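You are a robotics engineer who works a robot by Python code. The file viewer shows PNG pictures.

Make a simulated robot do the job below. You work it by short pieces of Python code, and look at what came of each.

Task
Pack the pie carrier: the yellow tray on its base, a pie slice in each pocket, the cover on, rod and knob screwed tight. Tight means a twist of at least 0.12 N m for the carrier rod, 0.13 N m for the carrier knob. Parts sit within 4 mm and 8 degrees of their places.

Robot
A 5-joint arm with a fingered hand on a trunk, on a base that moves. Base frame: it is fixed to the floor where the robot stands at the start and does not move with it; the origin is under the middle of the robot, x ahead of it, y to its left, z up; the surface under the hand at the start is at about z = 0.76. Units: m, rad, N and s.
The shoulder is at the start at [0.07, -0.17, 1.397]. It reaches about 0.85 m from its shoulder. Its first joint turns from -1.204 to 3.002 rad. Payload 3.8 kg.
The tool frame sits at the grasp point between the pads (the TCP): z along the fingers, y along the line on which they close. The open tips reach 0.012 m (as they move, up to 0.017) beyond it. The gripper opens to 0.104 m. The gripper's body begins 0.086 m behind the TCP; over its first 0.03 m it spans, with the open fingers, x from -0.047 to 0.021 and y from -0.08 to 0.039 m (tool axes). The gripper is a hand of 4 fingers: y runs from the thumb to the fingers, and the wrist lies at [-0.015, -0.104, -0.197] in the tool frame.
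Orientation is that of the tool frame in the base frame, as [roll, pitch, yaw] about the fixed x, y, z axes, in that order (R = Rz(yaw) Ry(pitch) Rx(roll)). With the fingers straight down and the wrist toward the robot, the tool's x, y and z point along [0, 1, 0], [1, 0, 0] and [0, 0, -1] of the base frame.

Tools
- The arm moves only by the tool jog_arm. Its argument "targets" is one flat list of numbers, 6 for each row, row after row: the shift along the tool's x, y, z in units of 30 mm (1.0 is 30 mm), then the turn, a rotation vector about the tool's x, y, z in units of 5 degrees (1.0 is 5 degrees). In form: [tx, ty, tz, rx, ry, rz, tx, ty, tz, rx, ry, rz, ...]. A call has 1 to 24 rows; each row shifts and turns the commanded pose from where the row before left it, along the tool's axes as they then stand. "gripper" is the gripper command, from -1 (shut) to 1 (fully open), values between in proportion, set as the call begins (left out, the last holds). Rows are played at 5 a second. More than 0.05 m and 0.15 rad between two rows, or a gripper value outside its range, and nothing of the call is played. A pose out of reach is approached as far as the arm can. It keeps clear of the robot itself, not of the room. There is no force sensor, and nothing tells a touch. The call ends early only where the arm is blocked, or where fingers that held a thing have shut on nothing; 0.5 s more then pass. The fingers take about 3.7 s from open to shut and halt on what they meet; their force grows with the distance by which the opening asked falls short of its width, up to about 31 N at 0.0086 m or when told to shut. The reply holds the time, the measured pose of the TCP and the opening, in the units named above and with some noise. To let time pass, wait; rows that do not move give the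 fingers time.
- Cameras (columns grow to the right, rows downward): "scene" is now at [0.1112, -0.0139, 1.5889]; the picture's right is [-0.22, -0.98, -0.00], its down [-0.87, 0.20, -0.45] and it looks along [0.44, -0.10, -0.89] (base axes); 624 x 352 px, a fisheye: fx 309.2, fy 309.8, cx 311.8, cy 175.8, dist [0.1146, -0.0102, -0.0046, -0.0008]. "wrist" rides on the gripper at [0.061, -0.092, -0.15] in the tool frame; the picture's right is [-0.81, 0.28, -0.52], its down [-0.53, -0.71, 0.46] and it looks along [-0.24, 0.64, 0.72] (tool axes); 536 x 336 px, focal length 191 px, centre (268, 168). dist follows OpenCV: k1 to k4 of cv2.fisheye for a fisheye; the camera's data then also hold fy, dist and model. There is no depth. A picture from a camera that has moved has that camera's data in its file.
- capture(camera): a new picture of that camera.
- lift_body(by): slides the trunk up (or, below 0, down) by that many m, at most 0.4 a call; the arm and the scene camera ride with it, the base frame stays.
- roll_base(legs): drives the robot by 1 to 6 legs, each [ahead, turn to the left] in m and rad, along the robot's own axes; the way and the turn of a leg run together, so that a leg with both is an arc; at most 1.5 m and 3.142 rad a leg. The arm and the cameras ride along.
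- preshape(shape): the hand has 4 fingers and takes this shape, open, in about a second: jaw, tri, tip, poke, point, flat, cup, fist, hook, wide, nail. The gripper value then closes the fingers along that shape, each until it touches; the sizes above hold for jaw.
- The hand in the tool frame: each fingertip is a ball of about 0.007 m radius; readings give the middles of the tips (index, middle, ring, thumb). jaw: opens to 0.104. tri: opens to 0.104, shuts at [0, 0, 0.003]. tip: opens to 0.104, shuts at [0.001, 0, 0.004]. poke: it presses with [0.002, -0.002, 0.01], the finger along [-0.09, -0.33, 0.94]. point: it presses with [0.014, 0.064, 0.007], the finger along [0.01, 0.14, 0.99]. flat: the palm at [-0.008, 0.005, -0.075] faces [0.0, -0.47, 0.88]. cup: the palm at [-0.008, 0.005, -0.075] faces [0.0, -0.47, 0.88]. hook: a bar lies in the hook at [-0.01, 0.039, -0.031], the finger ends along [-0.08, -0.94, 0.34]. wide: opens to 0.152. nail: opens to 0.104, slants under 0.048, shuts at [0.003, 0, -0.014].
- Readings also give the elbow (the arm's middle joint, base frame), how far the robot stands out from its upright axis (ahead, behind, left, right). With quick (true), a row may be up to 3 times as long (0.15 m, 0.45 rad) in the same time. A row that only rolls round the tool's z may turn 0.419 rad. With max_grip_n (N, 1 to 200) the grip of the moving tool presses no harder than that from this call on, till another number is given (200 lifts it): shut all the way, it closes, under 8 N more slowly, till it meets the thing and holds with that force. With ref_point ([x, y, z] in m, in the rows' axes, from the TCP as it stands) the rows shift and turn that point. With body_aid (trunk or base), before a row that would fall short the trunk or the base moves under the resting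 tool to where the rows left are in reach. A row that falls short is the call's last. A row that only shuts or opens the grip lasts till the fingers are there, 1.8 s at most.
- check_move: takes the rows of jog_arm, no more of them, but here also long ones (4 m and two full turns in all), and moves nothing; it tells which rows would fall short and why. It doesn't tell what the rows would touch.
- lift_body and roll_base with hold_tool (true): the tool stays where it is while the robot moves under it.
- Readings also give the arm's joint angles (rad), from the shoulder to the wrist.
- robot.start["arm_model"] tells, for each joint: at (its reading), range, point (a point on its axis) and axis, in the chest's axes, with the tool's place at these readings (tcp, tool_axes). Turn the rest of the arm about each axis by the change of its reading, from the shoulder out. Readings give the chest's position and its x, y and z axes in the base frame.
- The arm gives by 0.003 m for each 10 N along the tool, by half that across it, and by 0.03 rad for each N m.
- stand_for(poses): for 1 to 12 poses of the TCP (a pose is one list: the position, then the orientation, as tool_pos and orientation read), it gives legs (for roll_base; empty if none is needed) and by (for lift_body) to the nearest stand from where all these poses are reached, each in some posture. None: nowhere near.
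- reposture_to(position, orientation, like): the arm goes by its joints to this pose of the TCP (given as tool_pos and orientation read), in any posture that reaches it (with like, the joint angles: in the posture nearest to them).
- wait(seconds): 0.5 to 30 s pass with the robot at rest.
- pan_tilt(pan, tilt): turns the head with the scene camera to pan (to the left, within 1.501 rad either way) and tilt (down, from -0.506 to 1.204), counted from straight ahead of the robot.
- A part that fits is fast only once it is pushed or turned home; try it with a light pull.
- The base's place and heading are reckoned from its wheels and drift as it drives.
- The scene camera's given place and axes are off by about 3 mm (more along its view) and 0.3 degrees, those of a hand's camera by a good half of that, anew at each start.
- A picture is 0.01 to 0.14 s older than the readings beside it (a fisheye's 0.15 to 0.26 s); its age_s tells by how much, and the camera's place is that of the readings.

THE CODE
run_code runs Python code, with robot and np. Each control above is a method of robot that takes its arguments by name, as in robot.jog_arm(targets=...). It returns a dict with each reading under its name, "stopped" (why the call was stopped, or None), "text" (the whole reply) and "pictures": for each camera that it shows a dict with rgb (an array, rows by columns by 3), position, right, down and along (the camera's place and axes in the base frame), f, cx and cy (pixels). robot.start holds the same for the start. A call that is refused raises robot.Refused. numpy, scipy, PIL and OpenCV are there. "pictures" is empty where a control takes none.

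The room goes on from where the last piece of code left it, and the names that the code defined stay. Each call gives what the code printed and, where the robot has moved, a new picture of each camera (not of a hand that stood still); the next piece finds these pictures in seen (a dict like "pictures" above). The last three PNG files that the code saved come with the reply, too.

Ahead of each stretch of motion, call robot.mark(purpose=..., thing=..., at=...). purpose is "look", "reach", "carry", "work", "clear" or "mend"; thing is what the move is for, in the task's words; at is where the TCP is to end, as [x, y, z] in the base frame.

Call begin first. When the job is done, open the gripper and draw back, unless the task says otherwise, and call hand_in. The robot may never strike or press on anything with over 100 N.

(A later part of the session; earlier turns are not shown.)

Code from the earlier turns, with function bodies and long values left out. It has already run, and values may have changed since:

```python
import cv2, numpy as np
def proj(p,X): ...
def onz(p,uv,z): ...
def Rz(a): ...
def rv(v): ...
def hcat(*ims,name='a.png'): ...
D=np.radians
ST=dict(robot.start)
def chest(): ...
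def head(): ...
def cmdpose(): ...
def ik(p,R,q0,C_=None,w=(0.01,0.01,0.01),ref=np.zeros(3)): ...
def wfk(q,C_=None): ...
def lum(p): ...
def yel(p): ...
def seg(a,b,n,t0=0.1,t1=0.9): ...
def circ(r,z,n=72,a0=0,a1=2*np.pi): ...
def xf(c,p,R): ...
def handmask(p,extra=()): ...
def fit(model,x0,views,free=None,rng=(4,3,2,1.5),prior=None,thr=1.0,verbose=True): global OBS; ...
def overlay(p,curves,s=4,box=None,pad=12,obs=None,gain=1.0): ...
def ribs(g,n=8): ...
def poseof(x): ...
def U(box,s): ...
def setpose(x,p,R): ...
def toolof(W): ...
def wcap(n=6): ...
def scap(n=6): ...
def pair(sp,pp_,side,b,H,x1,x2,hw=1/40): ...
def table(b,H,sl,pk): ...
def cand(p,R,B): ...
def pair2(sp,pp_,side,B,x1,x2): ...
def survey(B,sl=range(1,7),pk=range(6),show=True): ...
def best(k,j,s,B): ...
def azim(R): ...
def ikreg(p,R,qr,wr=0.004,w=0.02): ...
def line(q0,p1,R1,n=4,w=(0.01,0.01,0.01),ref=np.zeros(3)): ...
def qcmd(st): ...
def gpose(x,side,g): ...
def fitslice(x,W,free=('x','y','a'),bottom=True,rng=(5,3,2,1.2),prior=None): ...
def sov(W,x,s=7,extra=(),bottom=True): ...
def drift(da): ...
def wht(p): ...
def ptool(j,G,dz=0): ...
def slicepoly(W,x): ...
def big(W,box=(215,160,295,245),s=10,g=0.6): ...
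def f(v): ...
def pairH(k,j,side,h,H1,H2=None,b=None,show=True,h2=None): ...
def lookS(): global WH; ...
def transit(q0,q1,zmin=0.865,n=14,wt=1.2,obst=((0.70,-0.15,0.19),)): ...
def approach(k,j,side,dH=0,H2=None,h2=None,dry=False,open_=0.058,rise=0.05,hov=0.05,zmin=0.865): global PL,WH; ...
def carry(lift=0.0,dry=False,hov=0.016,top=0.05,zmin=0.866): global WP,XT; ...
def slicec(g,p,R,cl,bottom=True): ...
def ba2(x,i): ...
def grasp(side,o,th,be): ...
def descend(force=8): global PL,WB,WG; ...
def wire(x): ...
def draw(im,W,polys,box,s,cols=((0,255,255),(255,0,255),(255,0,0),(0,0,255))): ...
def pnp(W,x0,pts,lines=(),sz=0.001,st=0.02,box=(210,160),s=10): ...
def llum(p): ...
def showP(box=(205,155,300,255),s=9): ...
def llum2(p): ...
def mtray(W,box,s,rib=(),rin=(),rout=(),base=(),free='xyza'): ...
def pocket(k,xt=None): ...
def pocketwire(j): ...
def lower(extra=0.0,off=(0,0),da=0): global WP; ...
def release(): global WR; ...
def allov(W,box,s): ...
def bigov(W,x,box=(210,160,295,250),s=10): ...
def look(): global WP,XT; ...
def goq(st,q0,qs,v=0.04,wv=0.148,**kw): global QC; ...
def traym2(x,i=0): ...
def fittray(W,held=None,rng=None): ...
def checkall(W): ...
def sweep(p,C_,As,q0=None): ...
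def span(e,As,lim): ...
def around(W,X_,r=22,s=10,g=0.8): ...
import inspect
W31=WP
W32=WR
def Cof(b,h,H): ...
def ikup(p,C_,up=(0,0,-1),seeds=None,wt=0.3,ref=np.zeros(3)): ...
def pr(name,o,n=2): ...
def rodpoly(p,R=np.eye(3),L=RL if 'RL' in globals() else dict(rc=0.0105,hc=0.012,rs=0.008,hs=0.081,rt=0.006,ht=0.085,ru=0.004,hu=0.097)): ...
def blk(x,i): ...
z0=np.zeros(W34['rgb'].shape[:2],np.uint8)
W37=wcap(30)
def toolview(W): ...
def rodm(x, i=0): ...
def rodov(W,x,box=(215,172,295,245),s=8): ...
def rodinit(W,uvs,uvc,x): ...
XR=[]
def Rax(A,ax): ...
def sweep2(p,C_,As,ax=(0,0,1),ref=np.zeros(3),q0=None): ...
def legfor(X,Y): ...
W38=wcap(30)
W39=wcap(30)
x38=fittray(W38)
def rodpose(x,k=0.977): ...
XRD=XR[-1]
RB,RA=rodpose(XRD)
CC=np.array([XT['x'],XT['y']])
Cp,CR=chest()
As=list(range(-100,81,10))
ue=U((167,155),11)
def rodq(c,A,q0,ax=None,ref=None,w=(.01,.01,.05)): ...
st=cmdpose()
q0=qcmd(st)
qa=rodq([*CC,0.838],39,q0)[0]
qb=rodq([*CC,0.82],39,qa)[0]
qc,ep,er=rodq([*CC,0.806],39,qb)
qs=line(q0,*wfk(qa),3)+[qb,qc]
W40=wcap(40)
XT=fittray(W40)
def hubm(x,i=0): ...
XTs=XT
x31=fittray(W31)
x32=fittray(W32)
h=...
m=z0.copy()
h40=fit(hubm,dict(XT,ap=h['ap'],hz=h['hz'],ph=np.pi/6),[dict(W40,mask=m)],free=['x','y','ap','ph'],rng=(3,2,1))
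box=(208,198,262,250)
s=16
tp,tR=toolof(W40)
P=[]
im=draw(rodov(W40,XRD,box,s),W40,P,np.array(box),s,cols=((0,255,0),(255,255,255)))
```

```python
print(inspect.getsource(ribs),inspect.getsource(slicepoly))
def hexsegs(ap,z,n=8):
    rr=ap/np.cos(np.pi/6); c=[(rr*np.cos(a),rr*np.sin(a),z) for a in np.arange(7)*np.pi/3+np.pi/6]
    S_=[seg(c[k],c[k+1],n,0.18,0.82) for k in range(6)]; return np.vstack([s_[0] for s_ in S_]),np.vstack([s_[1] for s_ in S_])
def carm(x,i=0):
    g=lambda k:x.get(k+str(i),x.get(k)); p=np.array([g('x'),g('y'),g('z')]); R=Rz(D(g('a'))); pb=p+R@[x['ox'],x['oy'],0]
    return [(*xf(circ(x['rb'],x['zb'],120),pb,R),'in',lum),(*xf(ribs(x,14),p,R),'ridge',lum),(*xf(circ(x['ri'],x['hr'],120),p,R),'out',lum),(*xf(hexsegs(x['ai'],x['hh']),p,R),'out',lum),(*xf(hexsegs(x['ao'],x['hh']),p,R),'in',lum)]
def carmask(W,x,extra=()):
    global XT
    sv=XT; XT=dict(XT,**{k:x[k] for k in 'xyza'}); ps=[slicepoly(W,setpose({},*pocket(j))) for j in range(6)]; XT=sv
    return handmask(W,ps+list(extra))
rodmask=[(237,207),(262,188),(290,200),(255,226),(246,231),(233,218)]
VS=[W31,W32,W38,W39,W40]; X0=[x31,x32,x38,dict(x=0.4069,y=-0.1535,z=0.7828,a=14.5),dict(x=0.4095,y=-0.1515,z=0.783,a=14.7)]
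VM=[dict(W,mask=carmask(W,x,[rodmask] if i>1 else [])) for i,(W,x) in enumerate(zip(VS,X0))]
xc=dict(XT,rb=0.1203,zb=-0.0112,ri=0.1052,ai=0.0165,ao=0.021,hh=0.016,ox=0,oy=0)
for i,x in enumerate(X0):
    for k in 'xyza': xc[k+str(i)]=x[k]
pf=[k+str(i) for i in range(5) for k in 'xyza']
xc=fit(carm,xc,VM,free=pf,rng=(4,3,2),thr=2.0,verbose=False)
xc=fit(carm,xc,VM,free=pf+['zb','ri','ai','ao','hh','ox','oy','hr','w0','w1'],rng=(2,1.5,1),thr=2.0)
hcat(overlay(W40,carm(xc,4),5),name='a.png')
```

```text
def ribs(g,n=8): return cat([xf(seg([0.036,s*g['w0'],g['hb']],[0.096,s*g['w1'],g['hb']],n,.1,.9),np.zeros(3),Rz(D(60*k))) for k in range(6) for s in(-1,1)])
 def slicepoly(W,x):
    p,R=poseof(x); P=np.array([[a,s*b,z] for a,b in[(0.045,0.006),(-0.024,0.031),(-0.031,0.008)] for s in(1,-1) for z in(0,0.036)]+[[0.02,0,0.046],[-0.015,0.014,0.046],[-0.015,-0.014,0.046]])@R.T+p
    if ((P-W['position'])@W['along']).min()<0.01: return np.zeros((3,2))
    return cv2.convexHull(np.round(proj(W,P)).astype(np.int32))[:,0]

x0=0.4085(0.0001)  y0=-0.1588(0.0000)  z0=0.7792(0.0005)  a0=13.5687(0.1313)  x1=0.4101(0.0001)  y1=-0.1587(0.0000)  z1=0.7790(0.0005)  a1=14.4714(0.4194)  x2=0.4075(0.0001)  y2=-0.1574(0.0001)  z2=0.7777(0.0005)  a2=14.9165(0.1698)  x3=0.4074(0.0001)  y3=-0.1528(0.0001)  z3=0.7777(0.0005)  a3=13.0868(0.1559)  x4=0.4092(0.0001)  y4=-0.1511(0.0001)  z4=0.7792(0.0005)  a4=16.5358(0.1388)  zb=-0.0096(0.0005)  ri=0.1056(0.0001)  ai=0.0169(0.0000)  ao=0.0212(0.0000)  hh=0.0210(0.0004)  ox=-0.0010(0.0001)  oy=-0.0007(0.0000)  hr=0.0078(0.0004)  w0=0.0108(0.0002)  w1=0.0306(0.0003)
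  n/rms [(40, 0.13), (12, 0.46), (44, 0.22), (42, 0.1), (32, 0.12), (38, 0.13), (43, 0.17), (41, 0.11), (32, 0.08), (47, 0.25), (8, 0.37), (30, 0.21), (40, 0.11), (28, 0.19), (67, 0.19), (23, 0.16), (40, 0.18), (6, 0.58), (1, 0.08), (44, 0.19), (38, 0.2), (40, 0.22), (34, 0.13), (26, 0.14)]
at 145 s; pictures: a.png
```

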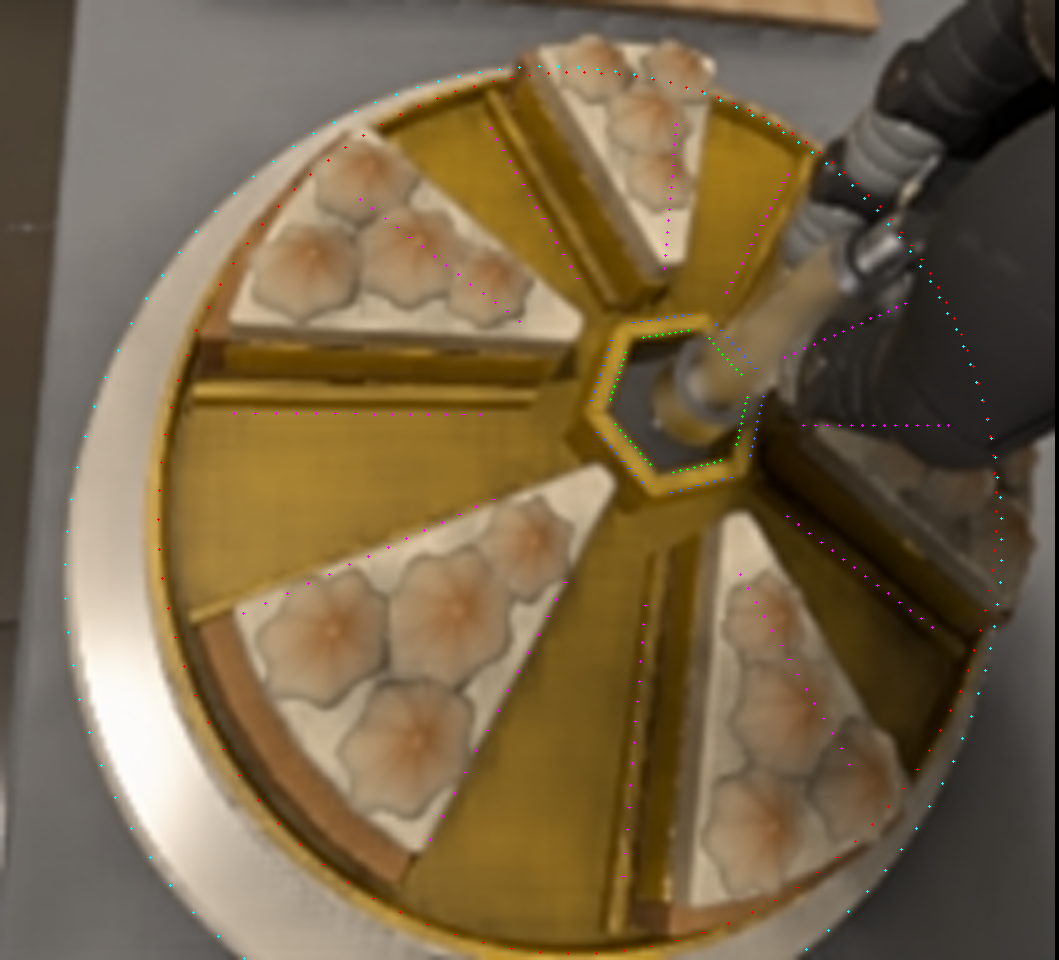

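```python
def carm(x,i=0):
    g=lambda k:x.get(k+str(i),x.get(k)); p=np.array([g('x'),g('y'),g('z')]); R=Rz(D(g('a'))); pb=p+R@[x['ox'],x['oy'],0]
    return [(*xf(circ(x['rb'],x['zb'],120),pb,R),'in',lum),(*xf(circ(x['ri'],x['hr'],120),p,R),'out',lum),(*xf(hexsegs(x['ai'],x['hh']),p,R),'out',lum),(*xf(hexsegs(x['ao'],x['hh']),p,R),'in',lum)]
xc.update(hh=0.017,zb=-0.0136,hr=0.0038)
for i in range(5): xc['z%d'%i]+=0.004; xc['a%d'%i]=14.5
xc=fit(carm,xc,VM,free=pf+['zb','ri','ai','ao','ox','oy','hr'],rng=(2,1.5,1),thr=2.0)
for W,i in ((W31,0),(W32,1),(W38,2)):
    print([xc[k+str(i)] for k in 'xyz'])
ims=[]
for W,i in ((W31,0),(W32,1),(W38,2)):
    p=np.array([xc[k+str(i)] for k in 'xyz']); uv=proj(W,p+[0,0,0.01]); box=(int(uv[0])-14,int(uv[1])-14,int(uv[0])+14,int(uv[1])+14); P=[]
    for r,z in [(0.004,0.004),(0.003,0.017)]:
        c=circ(r,z,40)[0]; P.append(np.vstack([c,c[:1]])+p)
    ims.append(draw(np.ascontiguousarray(big(W,box,18)),W,P,np.array(box),18))
hcat(*ims,name='a.png')
```

```text
x0=0.4084(0.0001)  y0=-0.1588(0.0000)  z0=0.7833(0.0002)  a0=14.0562(0.4588)  x1=0.4100(0.0001)  y1=-0.1587(0.0000)  z1=0.7831(0.0002)  a1=14.5097(0.4206)  x2=0.4074(0.0001)  y2=-0.1575(0.0001)  z2=0.7818(0.0002)  a2=13.8832(0.4980)  x3=0.4074(0.0001)  y3=-0.1527(0.0001)  z3=0.7818(0.0003)  a3=14.8736(2.3803)  x4=0.4091(0.0001)  y4=-0.1512(0.0001)  z4=0.7833(0.0002)  a4=14.8564(0.6410)  zb=-0.0137(0.0002)  ri=0.1055(0.0001)  ai=0.0168(0.0000)  ao=0.0211(0.0000)  ox=-0.0010(0.0001)  oy=-0.0007(0.0000)  hr=0.0038(0.0001)
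  n/rms [(40, 0.13), (44, 0.21), (42, 0.09), (32, 0.13), (37, 0.13), (43, 0.17), (41, 0.1), (32, 0.08), (47, 0.24), (29, 0.2), (40, 0.07), (29, 0.17), (67, 0.22), (44, 0.22), (6, 0.48), (3, 0.11), (45, 0.11), (40, 0.2), (33, 0.1), (28, 0.11)]
[0.4084160646389967, -0.15883296523325274, 0.783269167389386]
[0.409992905745556, -0.15868258535634777, 0.783085149816205]
[0.4074291380415855, -0.15750708802929417, 0.7817767846074959]
at 145 s; pictures: a.png
```

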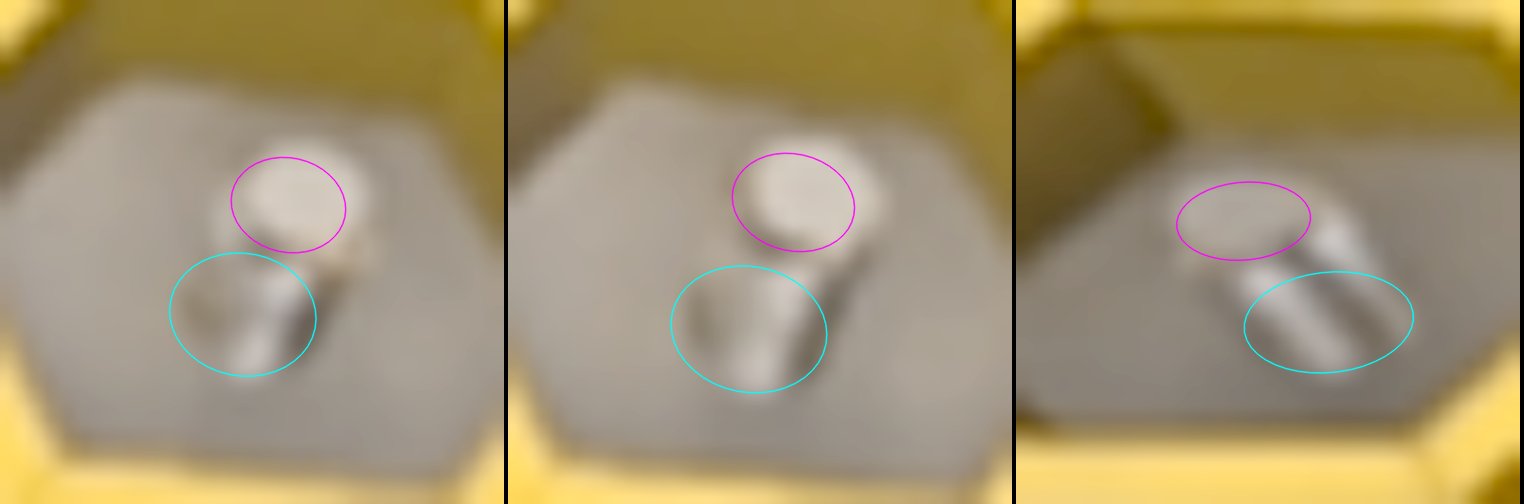

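```python
def rodm2(x,i=0):
    R=rv(np.array([D(x['rx']),D(x['ry']),0])); p=np.array([x['x'],x['y'],x['z']])
    return [(*xf(circ(x['rt'],x['st'],24,D(-56-110),D(-56+110)),p,R),'valley',llum),(*xf(circ(x['rc'],x['sb'],30,D(-56-80),D(-56+80)),p,R),'in',yel)]
x=fit(rodm2,XRD,[toolview(W40)],free=['x','y','rx','ry'],rng=(2,1.5,1))
RB2,RA2=rodpose(x); tp,tR=toolof(W40); foot=tp+tR@RB2; print(RB2,RA2,foot,tR@RA2)
hcat(rodov(W40,x,(208,178,292,250),10),name='a.png')
```

```text
x=-0.0189(0.0001)  y=0.0231(0.0002)  rx=-36.3645(0.3693)  ry=-94.7005(0.2874)
  n/rms [(16, 0.28), (13, 0.57)]
[-0.0832  0.0459 -0.0175] [-0.915   0.3513 -0.1984] [ 0.4976 -0.1936  0.8907] [ 0.8479 -0.5018  0.1709]
at 145 s; pictures: a.png
```

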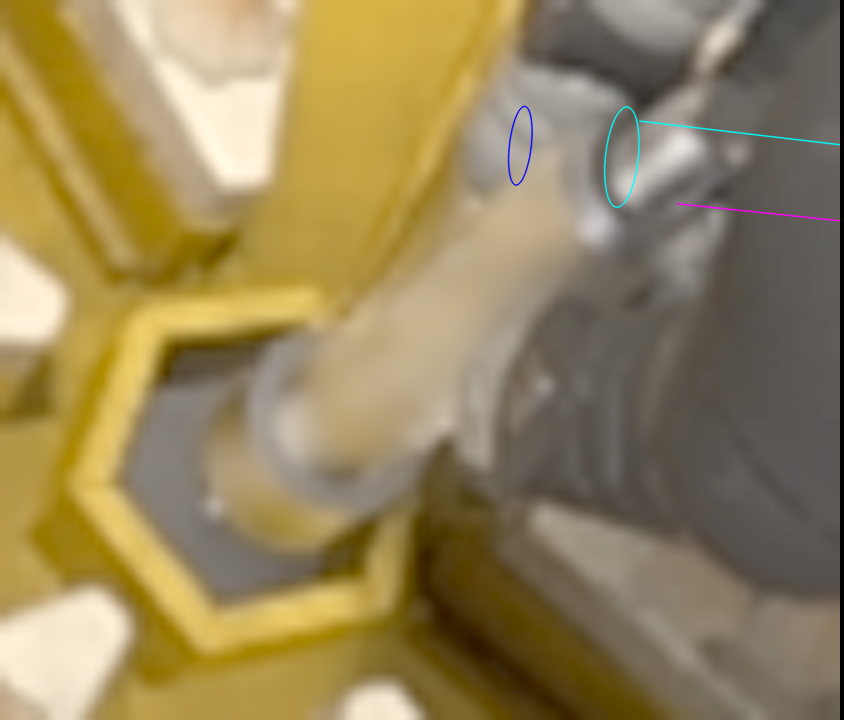

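```python
def rodm2(x,i=0):
    R=rv(np.array([D(x['rx']),D(x['ry']),0])); p=np.array([x['x'],x['y'],x['z']])
    return [(*xf(circ(x['rt'],x['st'],24,D(-56-110),D(-56+110)),p,R),'valley',llum),(*xf(circ(x['rc'],x['sb'],30,D(-56-80),D(-56+80)),p,R),'out',yel)]
x=fit(rodm2,XRD,[toolview(W40)],free=['x','y','rx','ry'],rng=(2,1.5,1))
RB2,RA2=rodpose(x); tp,tR=toolof(W40); foot=tp+tR@RB2; print(RB2,RA2,foot,tR@RA2)
hcat(rodov(W40,x,(208,178,292,250),8),rodov(W37,XR[2],(208,178,292,250),8),name='a.png')
```

```text
x=0.0024(0.0001)  y=0.0012(0.0001)  rx=1.6752(0.1092)  ry=-2.0701(0.0959)
  n/rms [(23, 0.18), (27, 0.28)]
[ 0.0012 -0.0031  0.069 ] [-0.0361 -0.0292  0.9989] [ 0.407  -0.1532  0.806 ] [ 0.0061  0.0194 -0.9998]
at 145 s; pictures: a.png
```

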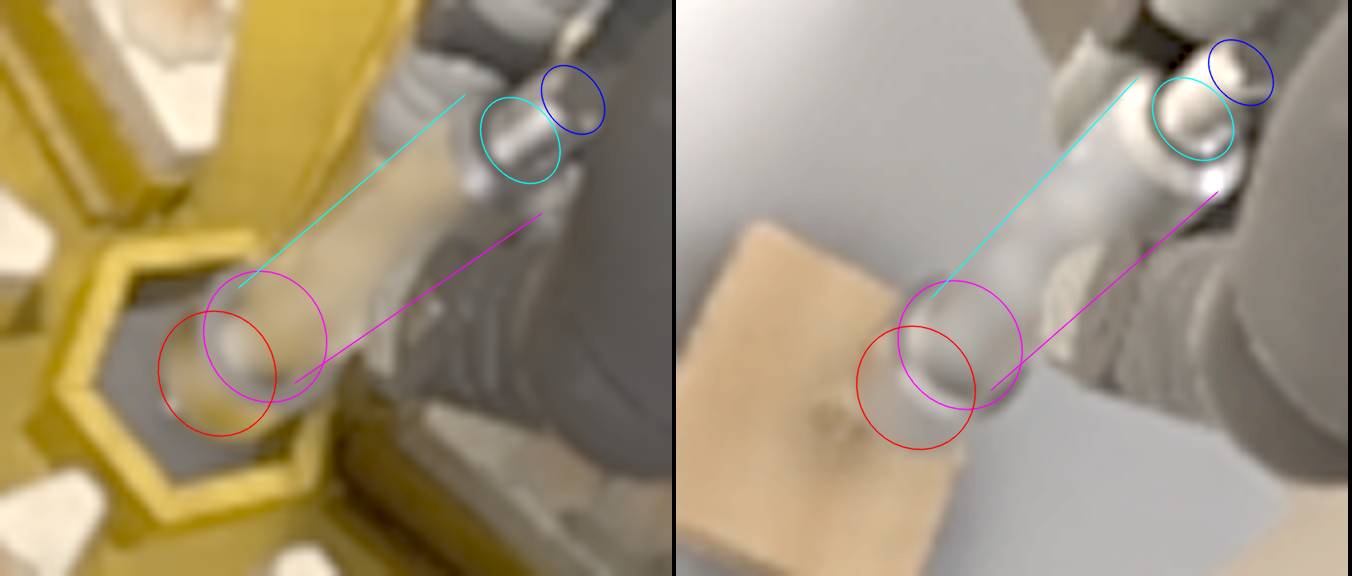

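```python
XRD=x; RB,RA=RB2,RA2
XC={k:v for k,v in xc.items() if not (k[0] in 'xyza' and k[1:].isdigit())}; XC.update({k:xc[k+'4'] for k in 'xyza'})
def fitcar(W,x0=None,extra=(rodmask,),verbose=True):
    x0=x0 or XC; Wm=dict(W,mask=carmask(W,x0,extra)); res=[]
    for dx,dy in ((0,0),(.003,0),(-.003,0),(0,.003),(0,-.003),(.003,.003),(-.003,-.003),(.003,-.003),(-.003,.003)):
        try: x=fit(carm,dict(x0,x=x0['x']+dx,y=x0['y']+dy),[Wm],free=list('xy'),rng=(4,2.5,1.5,0.8),thr=2.0,verbose=False)
        except Exception: continue
        res.append((sum(o[2].sum() for o in OBS),x))
    return fit(carm,max(res,key=lambda r:r[0])[1],[Wm],free=list('xyza'),rng=(2,1.5,1),thr=2.0,verbose=verbose)
st=cmdpose(); q0=qcmd(st); c0=st[0]+st[1]@RB; print(c0)
d=np.array([0.0021,0.0015,0])
qs=[rodq(c0+d+[0,0,-0.002],39,q0)[0]]; qs.append(rodq(c0+d+[0,0,-0.0095],39,q0)[0])
goq(st,q0,qs,v=0.003)
W41=wcap(40); print(ST['fingertips'],wfk(QC)[0],toolof(W41)[0])
x41=fitcar(W41)
x=fit(rodm2,XRD,[toolview(W41)],free=['x','y','rx','ry'],rng=(2,1.5,1)); tp,tR=toolof(W41); print('foot',tp+tR@rodpose(x)[0])
hcat(rodov(W40,XRD,(208,178,292,250),8),rodov(W41,XRD,(208,178,292,250),8),name='a.png')
```

```text
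[ 0.4074 -0.1526  0.8059]
  z 0.865..0.874 maxtilt 4 elbow zmin 1.27
rows 5 max 0.003 0.009 every row is in reach
t 146.1 tcp [0.4102, -0.1526, 0.8691] A 39.2 z [ 0.034  0.07  -0.997] w 0.0028 q [-0.763  0.96   1.548 -0.157  1.171] chest [-0.1424, -0.0838, 1.4292] h 54.41
[[0.0095, 0.0117, 0.0039], [-0.0085, -0.0003, 0.0009], [-0.0246, -0.0059, -0.0656], [-0.0011, -0.0123, 0.003]] [ 0.4077 -0.1533  0.867 ] [ 0.4105 -0.1519  0.8688]
x=0.4095(0.0000)  y=-0.1512(0.0001)  z=0.7825(0.0001)  a=14.6786(0.6783)
  n/rms [(38, 0.15), (32, 0.18), (27, 0.15), (27, 0.13)]
x=0.0015(0.0001)  y=0.0035(0.0001)  rx=4.8901(0.1217)  ry=-3.0853(0.1084)
  n/rms [(20, 0.13), (26, 0.33)]
foot [ 0.4098 -0.1511  0.7999]
at 146 s; pictures: scene, wrist, a.png
```

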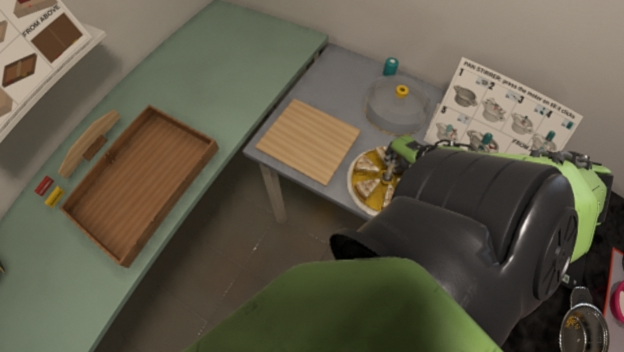

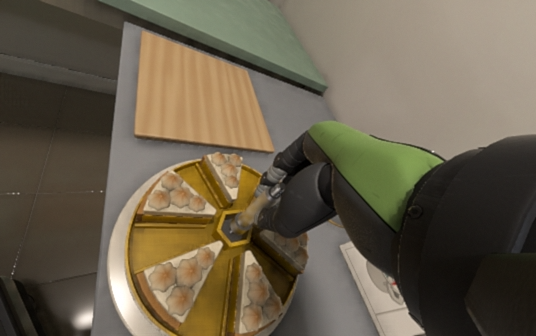

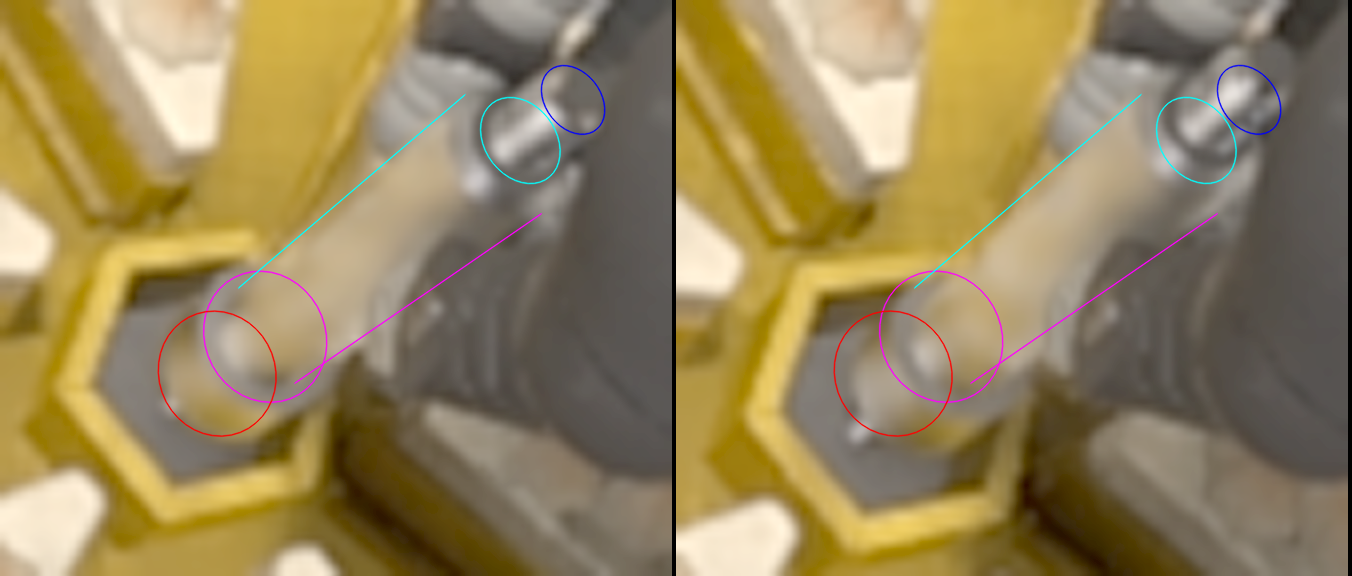

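```python
W41=wcap(60); x41=fitcar(W41)
box=(218,202,260,244); s=20
def studpolys(xx,r=0.0097,z=0.0175):
    p=np.array([xx['x'],xx['y']-0.0005,xx['z']]); P=[]
    for r_,z_ in [(0.004,0.004),(0.003,0.0175),(r,z),(r,z+0.0186)]:
        c=circ(r_,z_,40)[0]; P.append(np.vstack([c,c[:1]])+p)
    return P
def stretch(W,box,s,lo=2,hi=99):
    im=W['rgb'][box[1]:box[3],box[0]:box[2]].astype(np.float32); im=cv2.resize(im,None,fx=s,fy=s,interpolation=cv2.INTER_LANCZOS4)
    im=im+1.0*(im-cv2.GaussianBlur(im,(0,0),s*0.9))
    a,b=np.percentile(im,[lo,hi]); return np.ascontiguousarray(np.clip((im-a)/(b-a)*255,0,255).astype(np.uint8))
hcat(stretch(W41,box,s),draw(stretch(W41,box,s),W41,studpolys(x41),np.array(box),s),name='a.png')
hcat(stretch(W40,box,s),draw(stretch(W40,box,s),W40,studpolys(XC,z=0.0227),np.array(box),s),name='b.png')
```

```text
x=0.4095(0.0000)  y=-0.1512(0.0001)  z=0.7826(0.0001)  a=14.6645(0.6802)
  n/rms [(39, 0.14), (32, 0.17), (27, 0.15), (27, 0.14)]
at 146 s; pictures: a.png, b.png
```

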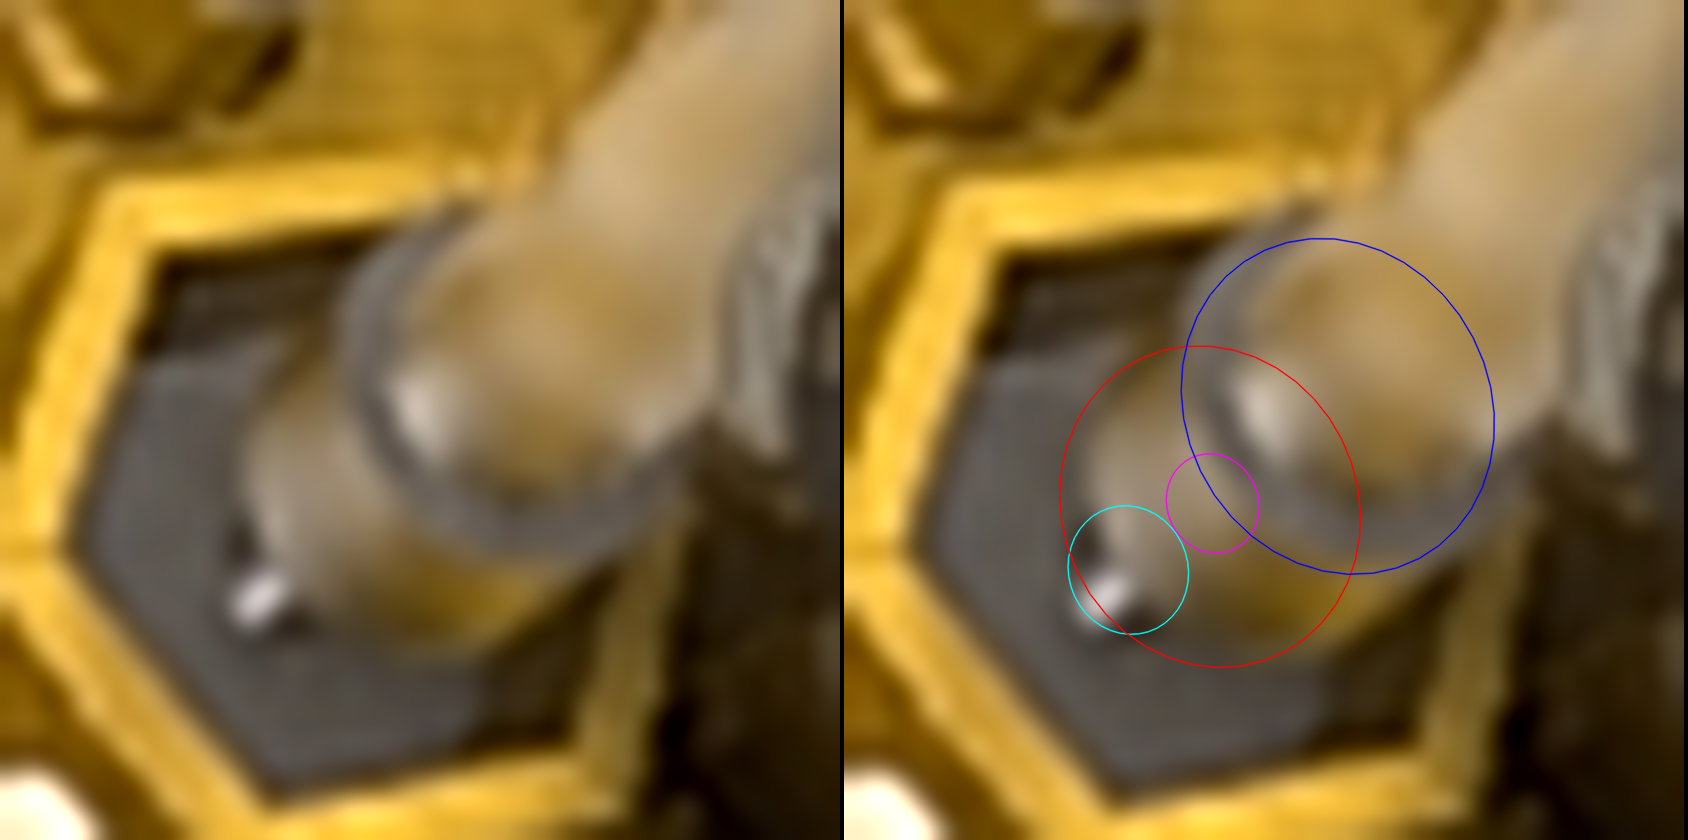

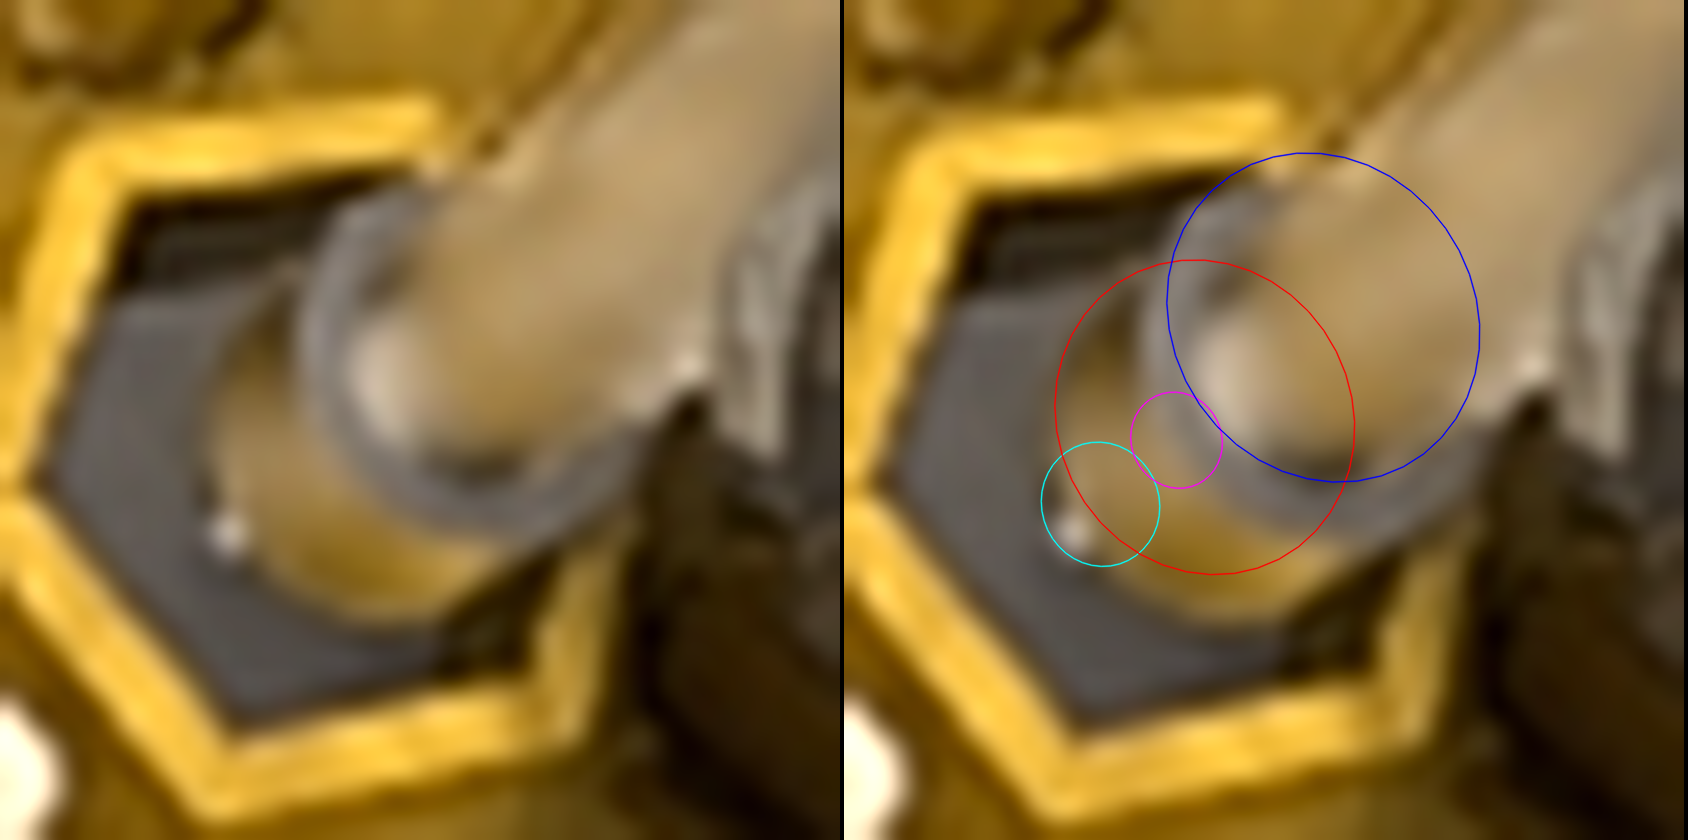

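```python
st=cmdpose(); q0=qcmd(st); c0=st[0]+st[1]@RB; print(c0,q0-QC)
d=np.array([-0.0022,0.0002,0])
qs=[rodq(c0+[0,0,0.0055],39,q0)[0],rodq(c0+d+[0,0,0.0065],39,q0)[0],rodq(c0+d+[0,0,0.000],39,q0)[0]]
goq(st,q0,qs,v=0.0025)
W42=wcap(50); print(ST['fingertips'],wfk(QC)[0],toolof(W42)[0])
x42=fitcar(W42)
hcat(rodov(W40,XRD,(208,178,292,250),8),rodov(W42,XRD,(208,178,292,250),8),name='a.png')
hcat(stretch(W42,box,s),draw(stretch(W42,box,s),W42,studpolys(x42,r=0.0105),np.array(box),s),name='b.png')
```

```text
[ 0.4093 -0.1508  0.7963] [ 0.0064 -0.0047 -0.0125  0.0094 -0.0047]
  z 0.865..0.871 maxtilt 4 elbow zmin 1.26
rows 7 max 0.002 0.004 every row is in reach
t 147.6 tcp [0.4082, -0.1506, 0.8688] A 39.1 z [ 0.036  0.066 -0.997] w 0.0027 q [-0.761  0.955  1.555 -0.169  1.166] chest [-0.1425, -0.0839, 1.4293] h 54.40
[[0.0095, 0.0117, 0.0039], [-0.0085, -0.0003, 0.0009], [-0.0246, -0.0059, -0.0656], [-0.0011, -0.0123, 0.003]] [ 0.4076 -0.1541  0.8655] [ 0.4087 -0.1497  0.868 ]
x=0.4091(0.0000)  y=-0.1509(0.0001)  z=0.7822(0.0001)  a=14.7916(0.7034)
  n/rms [(41, 0.19), (36, 0.23), (22, 0.12), (24, 0.12)]
at 148 s; pictures: scene, wrist, a.png, b.png
```

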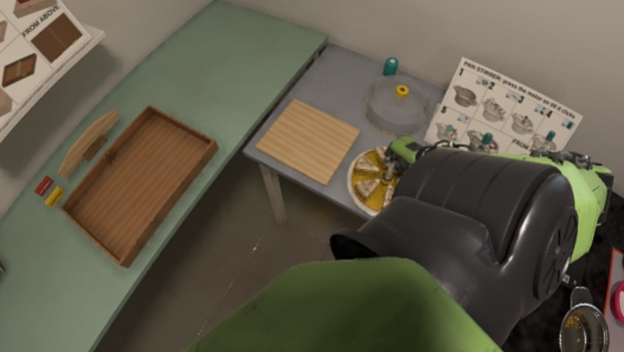

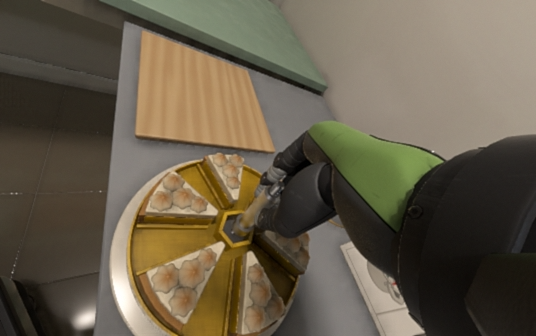

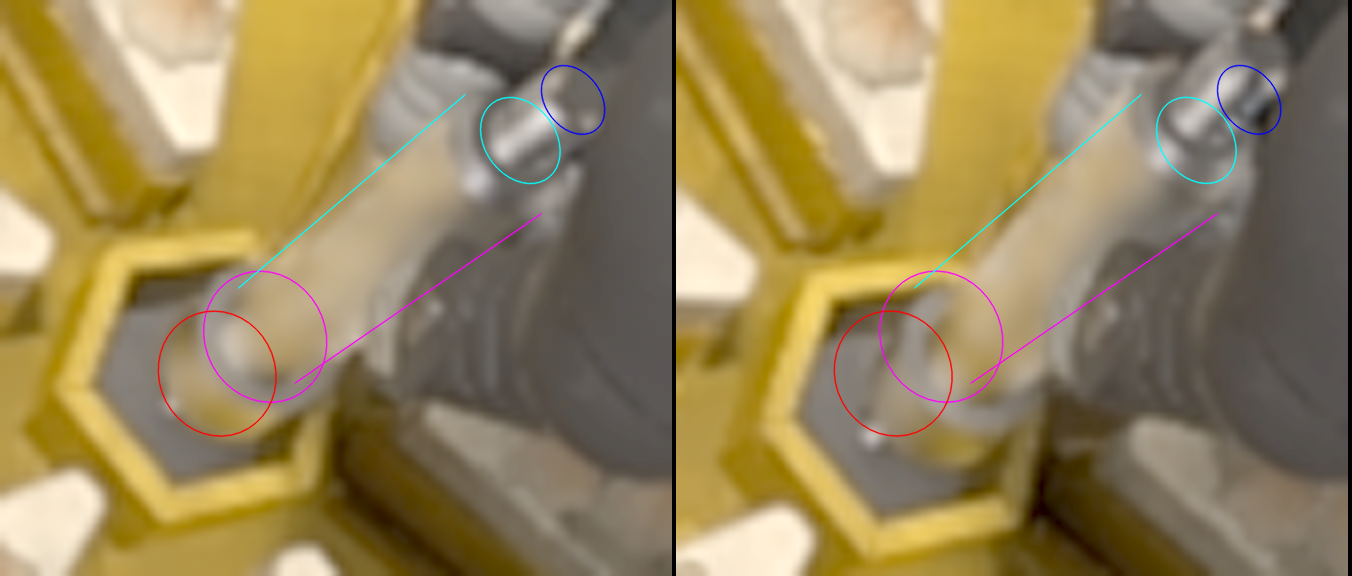

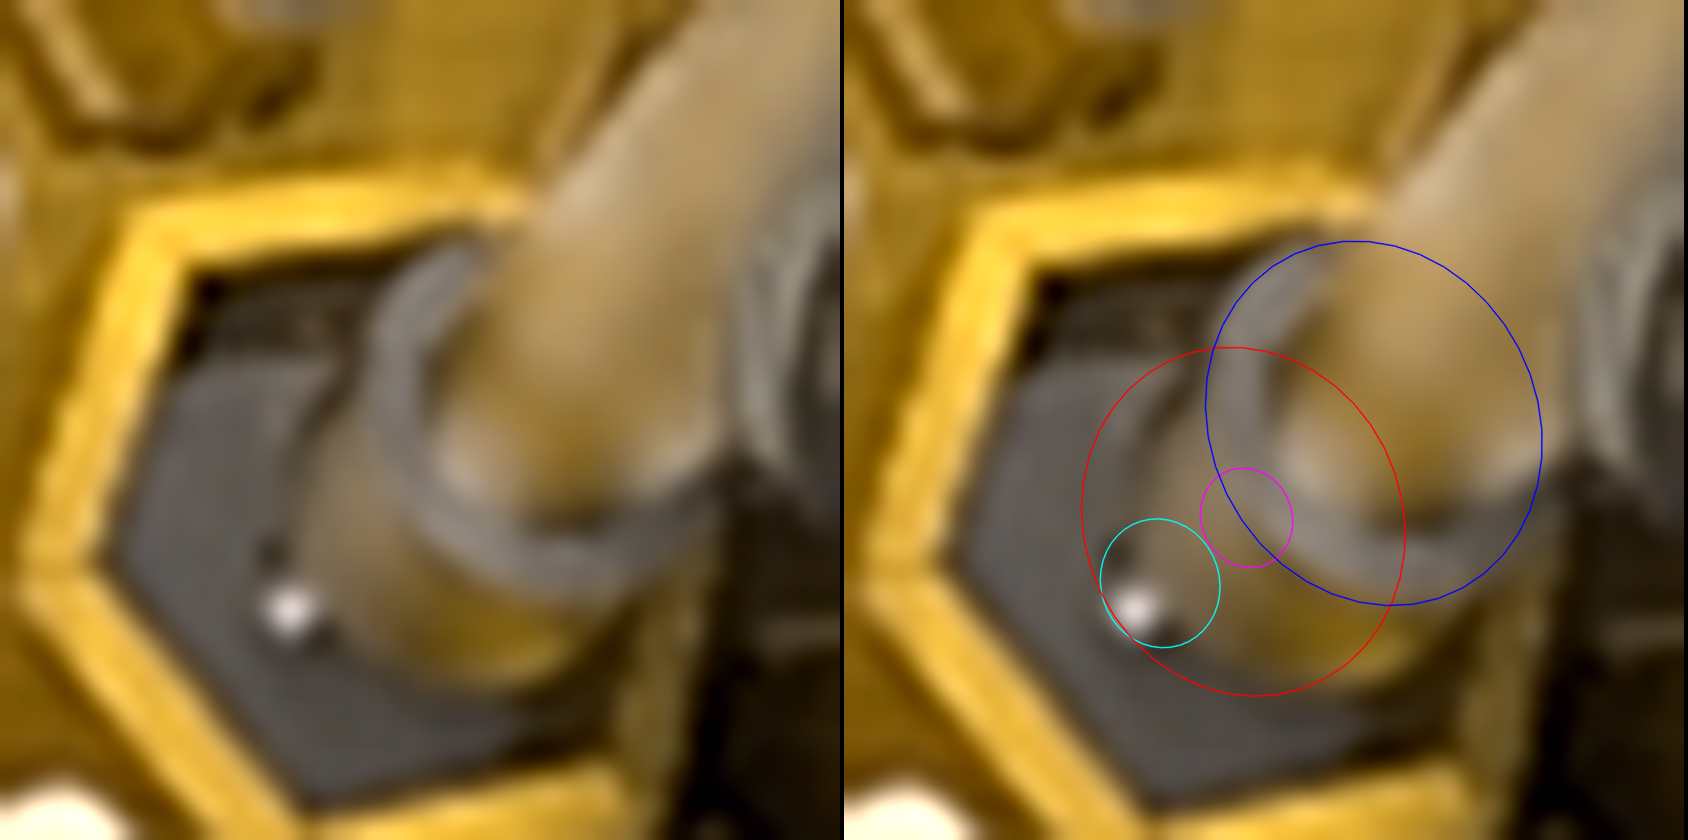

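```python
bx=(220,172,296,244)
hcat(stretch(W40,bx,11),stretch(W42,bx,11),name='a.png')
S42=scap(30)
hcat(around(S42,np.array([0.409,-0.151,0.84]),20,16),name='b.png')
print(ST['chest axes'],ST['orientation'],cmdpose())
```

```text
box 370 149; [[0.5821, 0.8131, 0.0007], [-0.8131, 0.5821, -0.001], [-0.0013, 0.0, 1.0]] [3.072, -0.028, 2.255] (array([ 0.408 , -0.1538,  0.8652]), array([[-0.63  ,  0.7757,  0.0367],
       [ 0.7761,  0.6274,  0.0629],
       [ 0.0257,  0.0681, -0.9973]]))
at 148 s; pictures: scene, wrist, a.png, b.png
```

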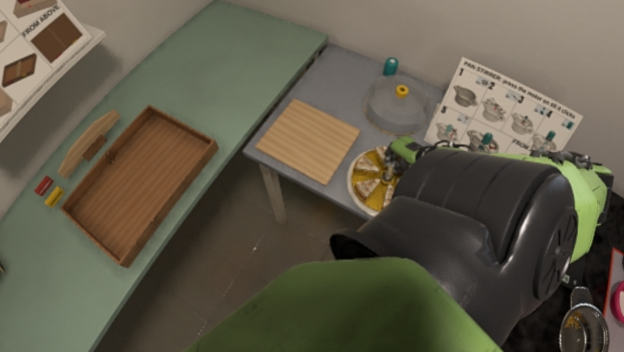

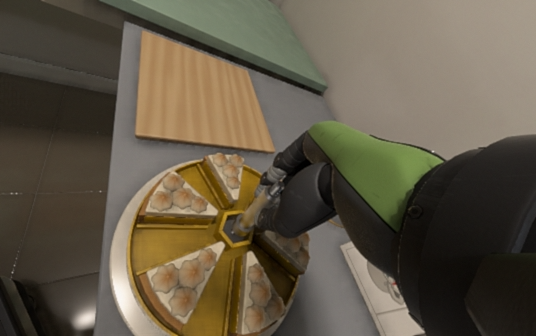

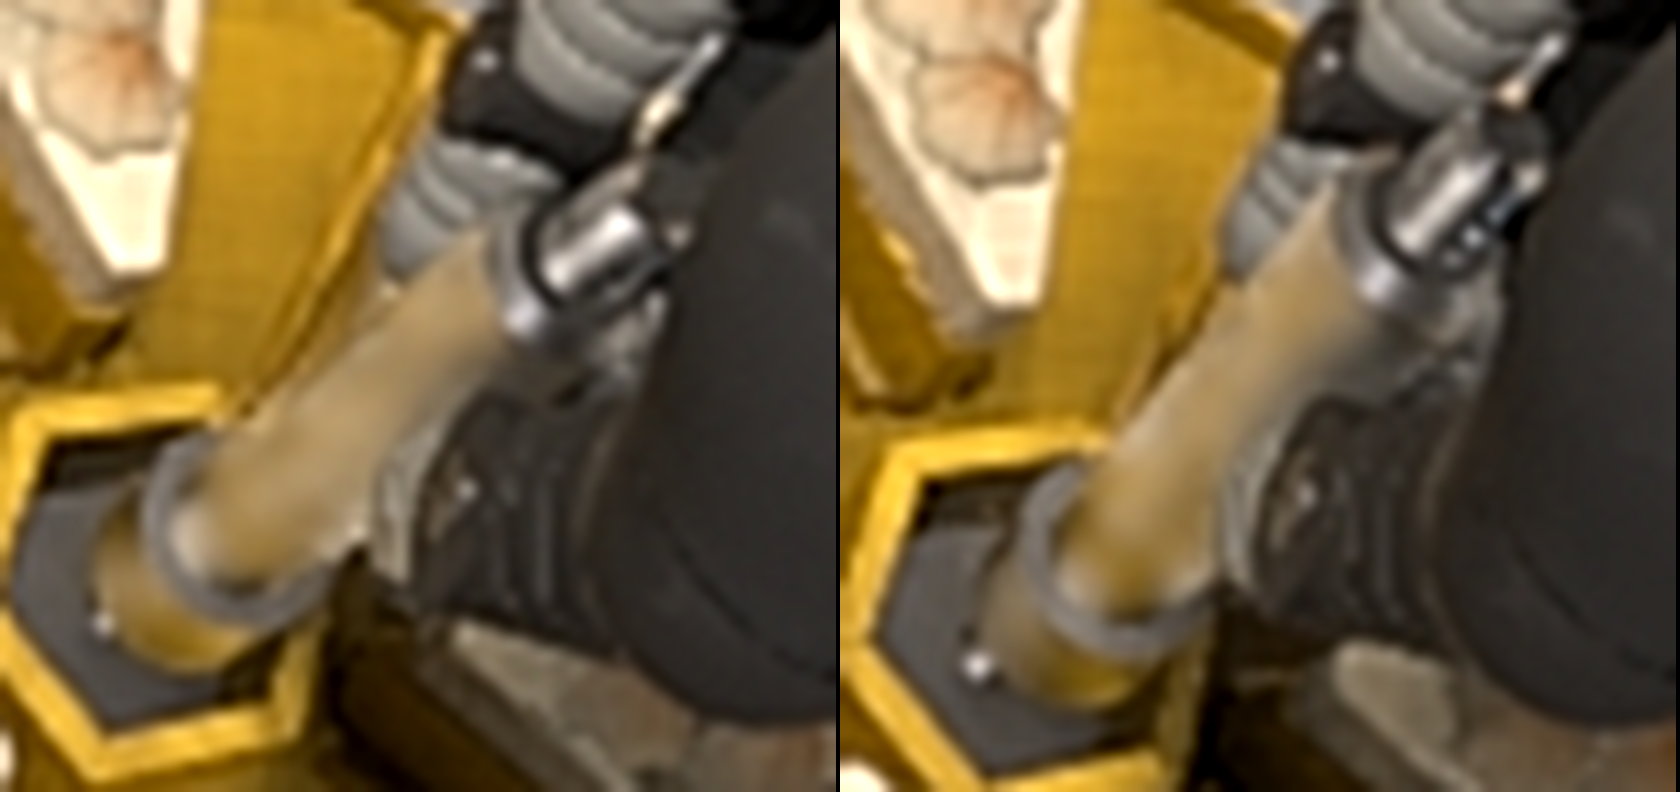

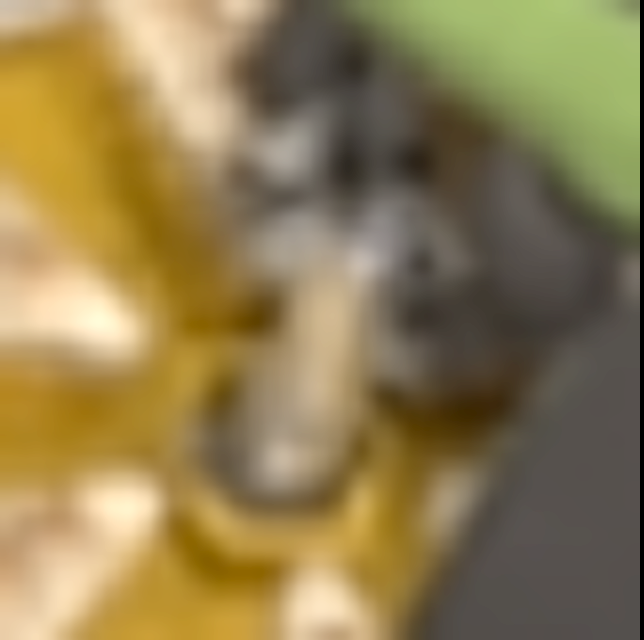

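```python
uf=U((218,202),20); ug=U((220,172),11)
LR=0.977*(XRD['sb']-XRD['st']); print(LR)
def rodworld(W,uvf,uvt,zf):
    f=onz(W,uvf,zf); t=onz(W,uvt,zf+LR)
    t=onz(W,uvt,zf+np.sqrt(LR**2-np.sum((t-f)[:2]**2))); tp,tR=toolof(W); a=(f-t)/LR
    ft=tR.T@(f-tp); at=tR.T@a
    print('foot',f,'top',t,'lean deg',np.degrees(-a[:2]),'| in hand foot',ft,'axis',at,'pinch',ft-at*(ft[2]-0.004)/at[2]); return ft,at
ft,at=rodworld(W42,uf(430,529),ug(596,218),x42['z']+0.0175)
rodworld(W42,uf(430,529),ug(596,218),x42['z']+0.0155)
rodworld(W41,uf(390,494),proj(toolview(W41),np.array([x['x'],x['y'],x['z']])+rv(np.array([D(x['rx']),D(x['ry']),0]))[:,2]*x['st']),x41['z']+0.0175)
print(x42['x'],x42['y'])
```

```text
0.08983748501346767
foot [ 0.4104 -0.1527  0.7997] top [ 0.4077 -0.1454  0.8891] lean deg [-1.7254  4.6954] | in hand foot [-0.0054 -0.0053  0.068 ] axis [-0.1102 -0.0968  0.9891] pinch [0.0018 0.001  0.004 ]
foot [ 0.4115 -0.1526  0.7977] top [ 0.4095 -0.145   0.8871] lean deg [-1.2542  4.8451] | in hand foot [-0.006  -0.0045  0.07  ] axis [-0.1071 -0.1048  0.9887] pinch [0.0012 0.0025 0.004 ]
foot [ 0.411  -0.1518  0.8001] top [ 0.4094 -0.1487  0.8898] lean deg [-1.0232  1.9419] | in hand foot [-0.0024 -0.0043  0.0686] axis [-0.0691 -0.0776  0.9946] pinch [0.0021 0.0007 0.004 ]
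0.40908467525948905 -0.15086232913184439
at 148 s; pictures: none, as the robot has not moved
```

```python
robot.mark(purpose='mend',thing='carrier rod',at=[0.41,-0.156,0.862])
LR=0.0915
st=cmdpose(); q0=qcmd(st); c0=st[0]
def tq(c,A=39,q=None): return rodq(c,A,q0 if q is None else q,ref=np.zeros(3))[0]
qs=[tq(c0+[0.0015,-0.0055,0.002]),tq(c0+[0.001,-0.0025,0.0085])]
goq(st,q0,qs,v=0.0025)
W43=wcap(50); print(ST['fingertips'],wfk(QC)[0],toolof(W43)[0])
x43=fitcar(W43)
hcat(stretch(W42,bx,11),stretch(W43,bx,11),name='a.png')
hcat(stretch(W43,box,s),draw(stretch(W43,box,s),W43,studpolys(x43),np.array(box),s),name='b.png')
```

```text
z 0.866..0.874 maxtilt 4 elbow zmin 1.27
rows 7 max 0.002 0.003 every row is in reach
t 149.9 tcp [0.4095, -0.1557, 0.873] A 39.1 z [ 0.022  0.054 -0.998] w 0.0025 q [-0.791  0.991  1.573 -0.178  1.206] chest [-0.1411, -0.0847, 1.429] h 54.40
[[0.0095, 0.0117, 0.0039], [-0.009, 0.0002, 0.0021], [-0.0246, -0.0059, -0.0656], [-0.001, -0.0128, 0.0032]] [ 0.4095 -0.157   0.8725] [ 0.4094 -0.1558  0.8736]
x=0.4087(0.0000)  y=-0.1518(0.0001)  z=0.7837(0.0001)  a=14.9953(0.6759)
  n/rms [(44, 0.18), (40, 0.17), (33, 0.15), (28, 0.15)]
at 150 s; pictures: scene, wrist, a.png, b.png
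```

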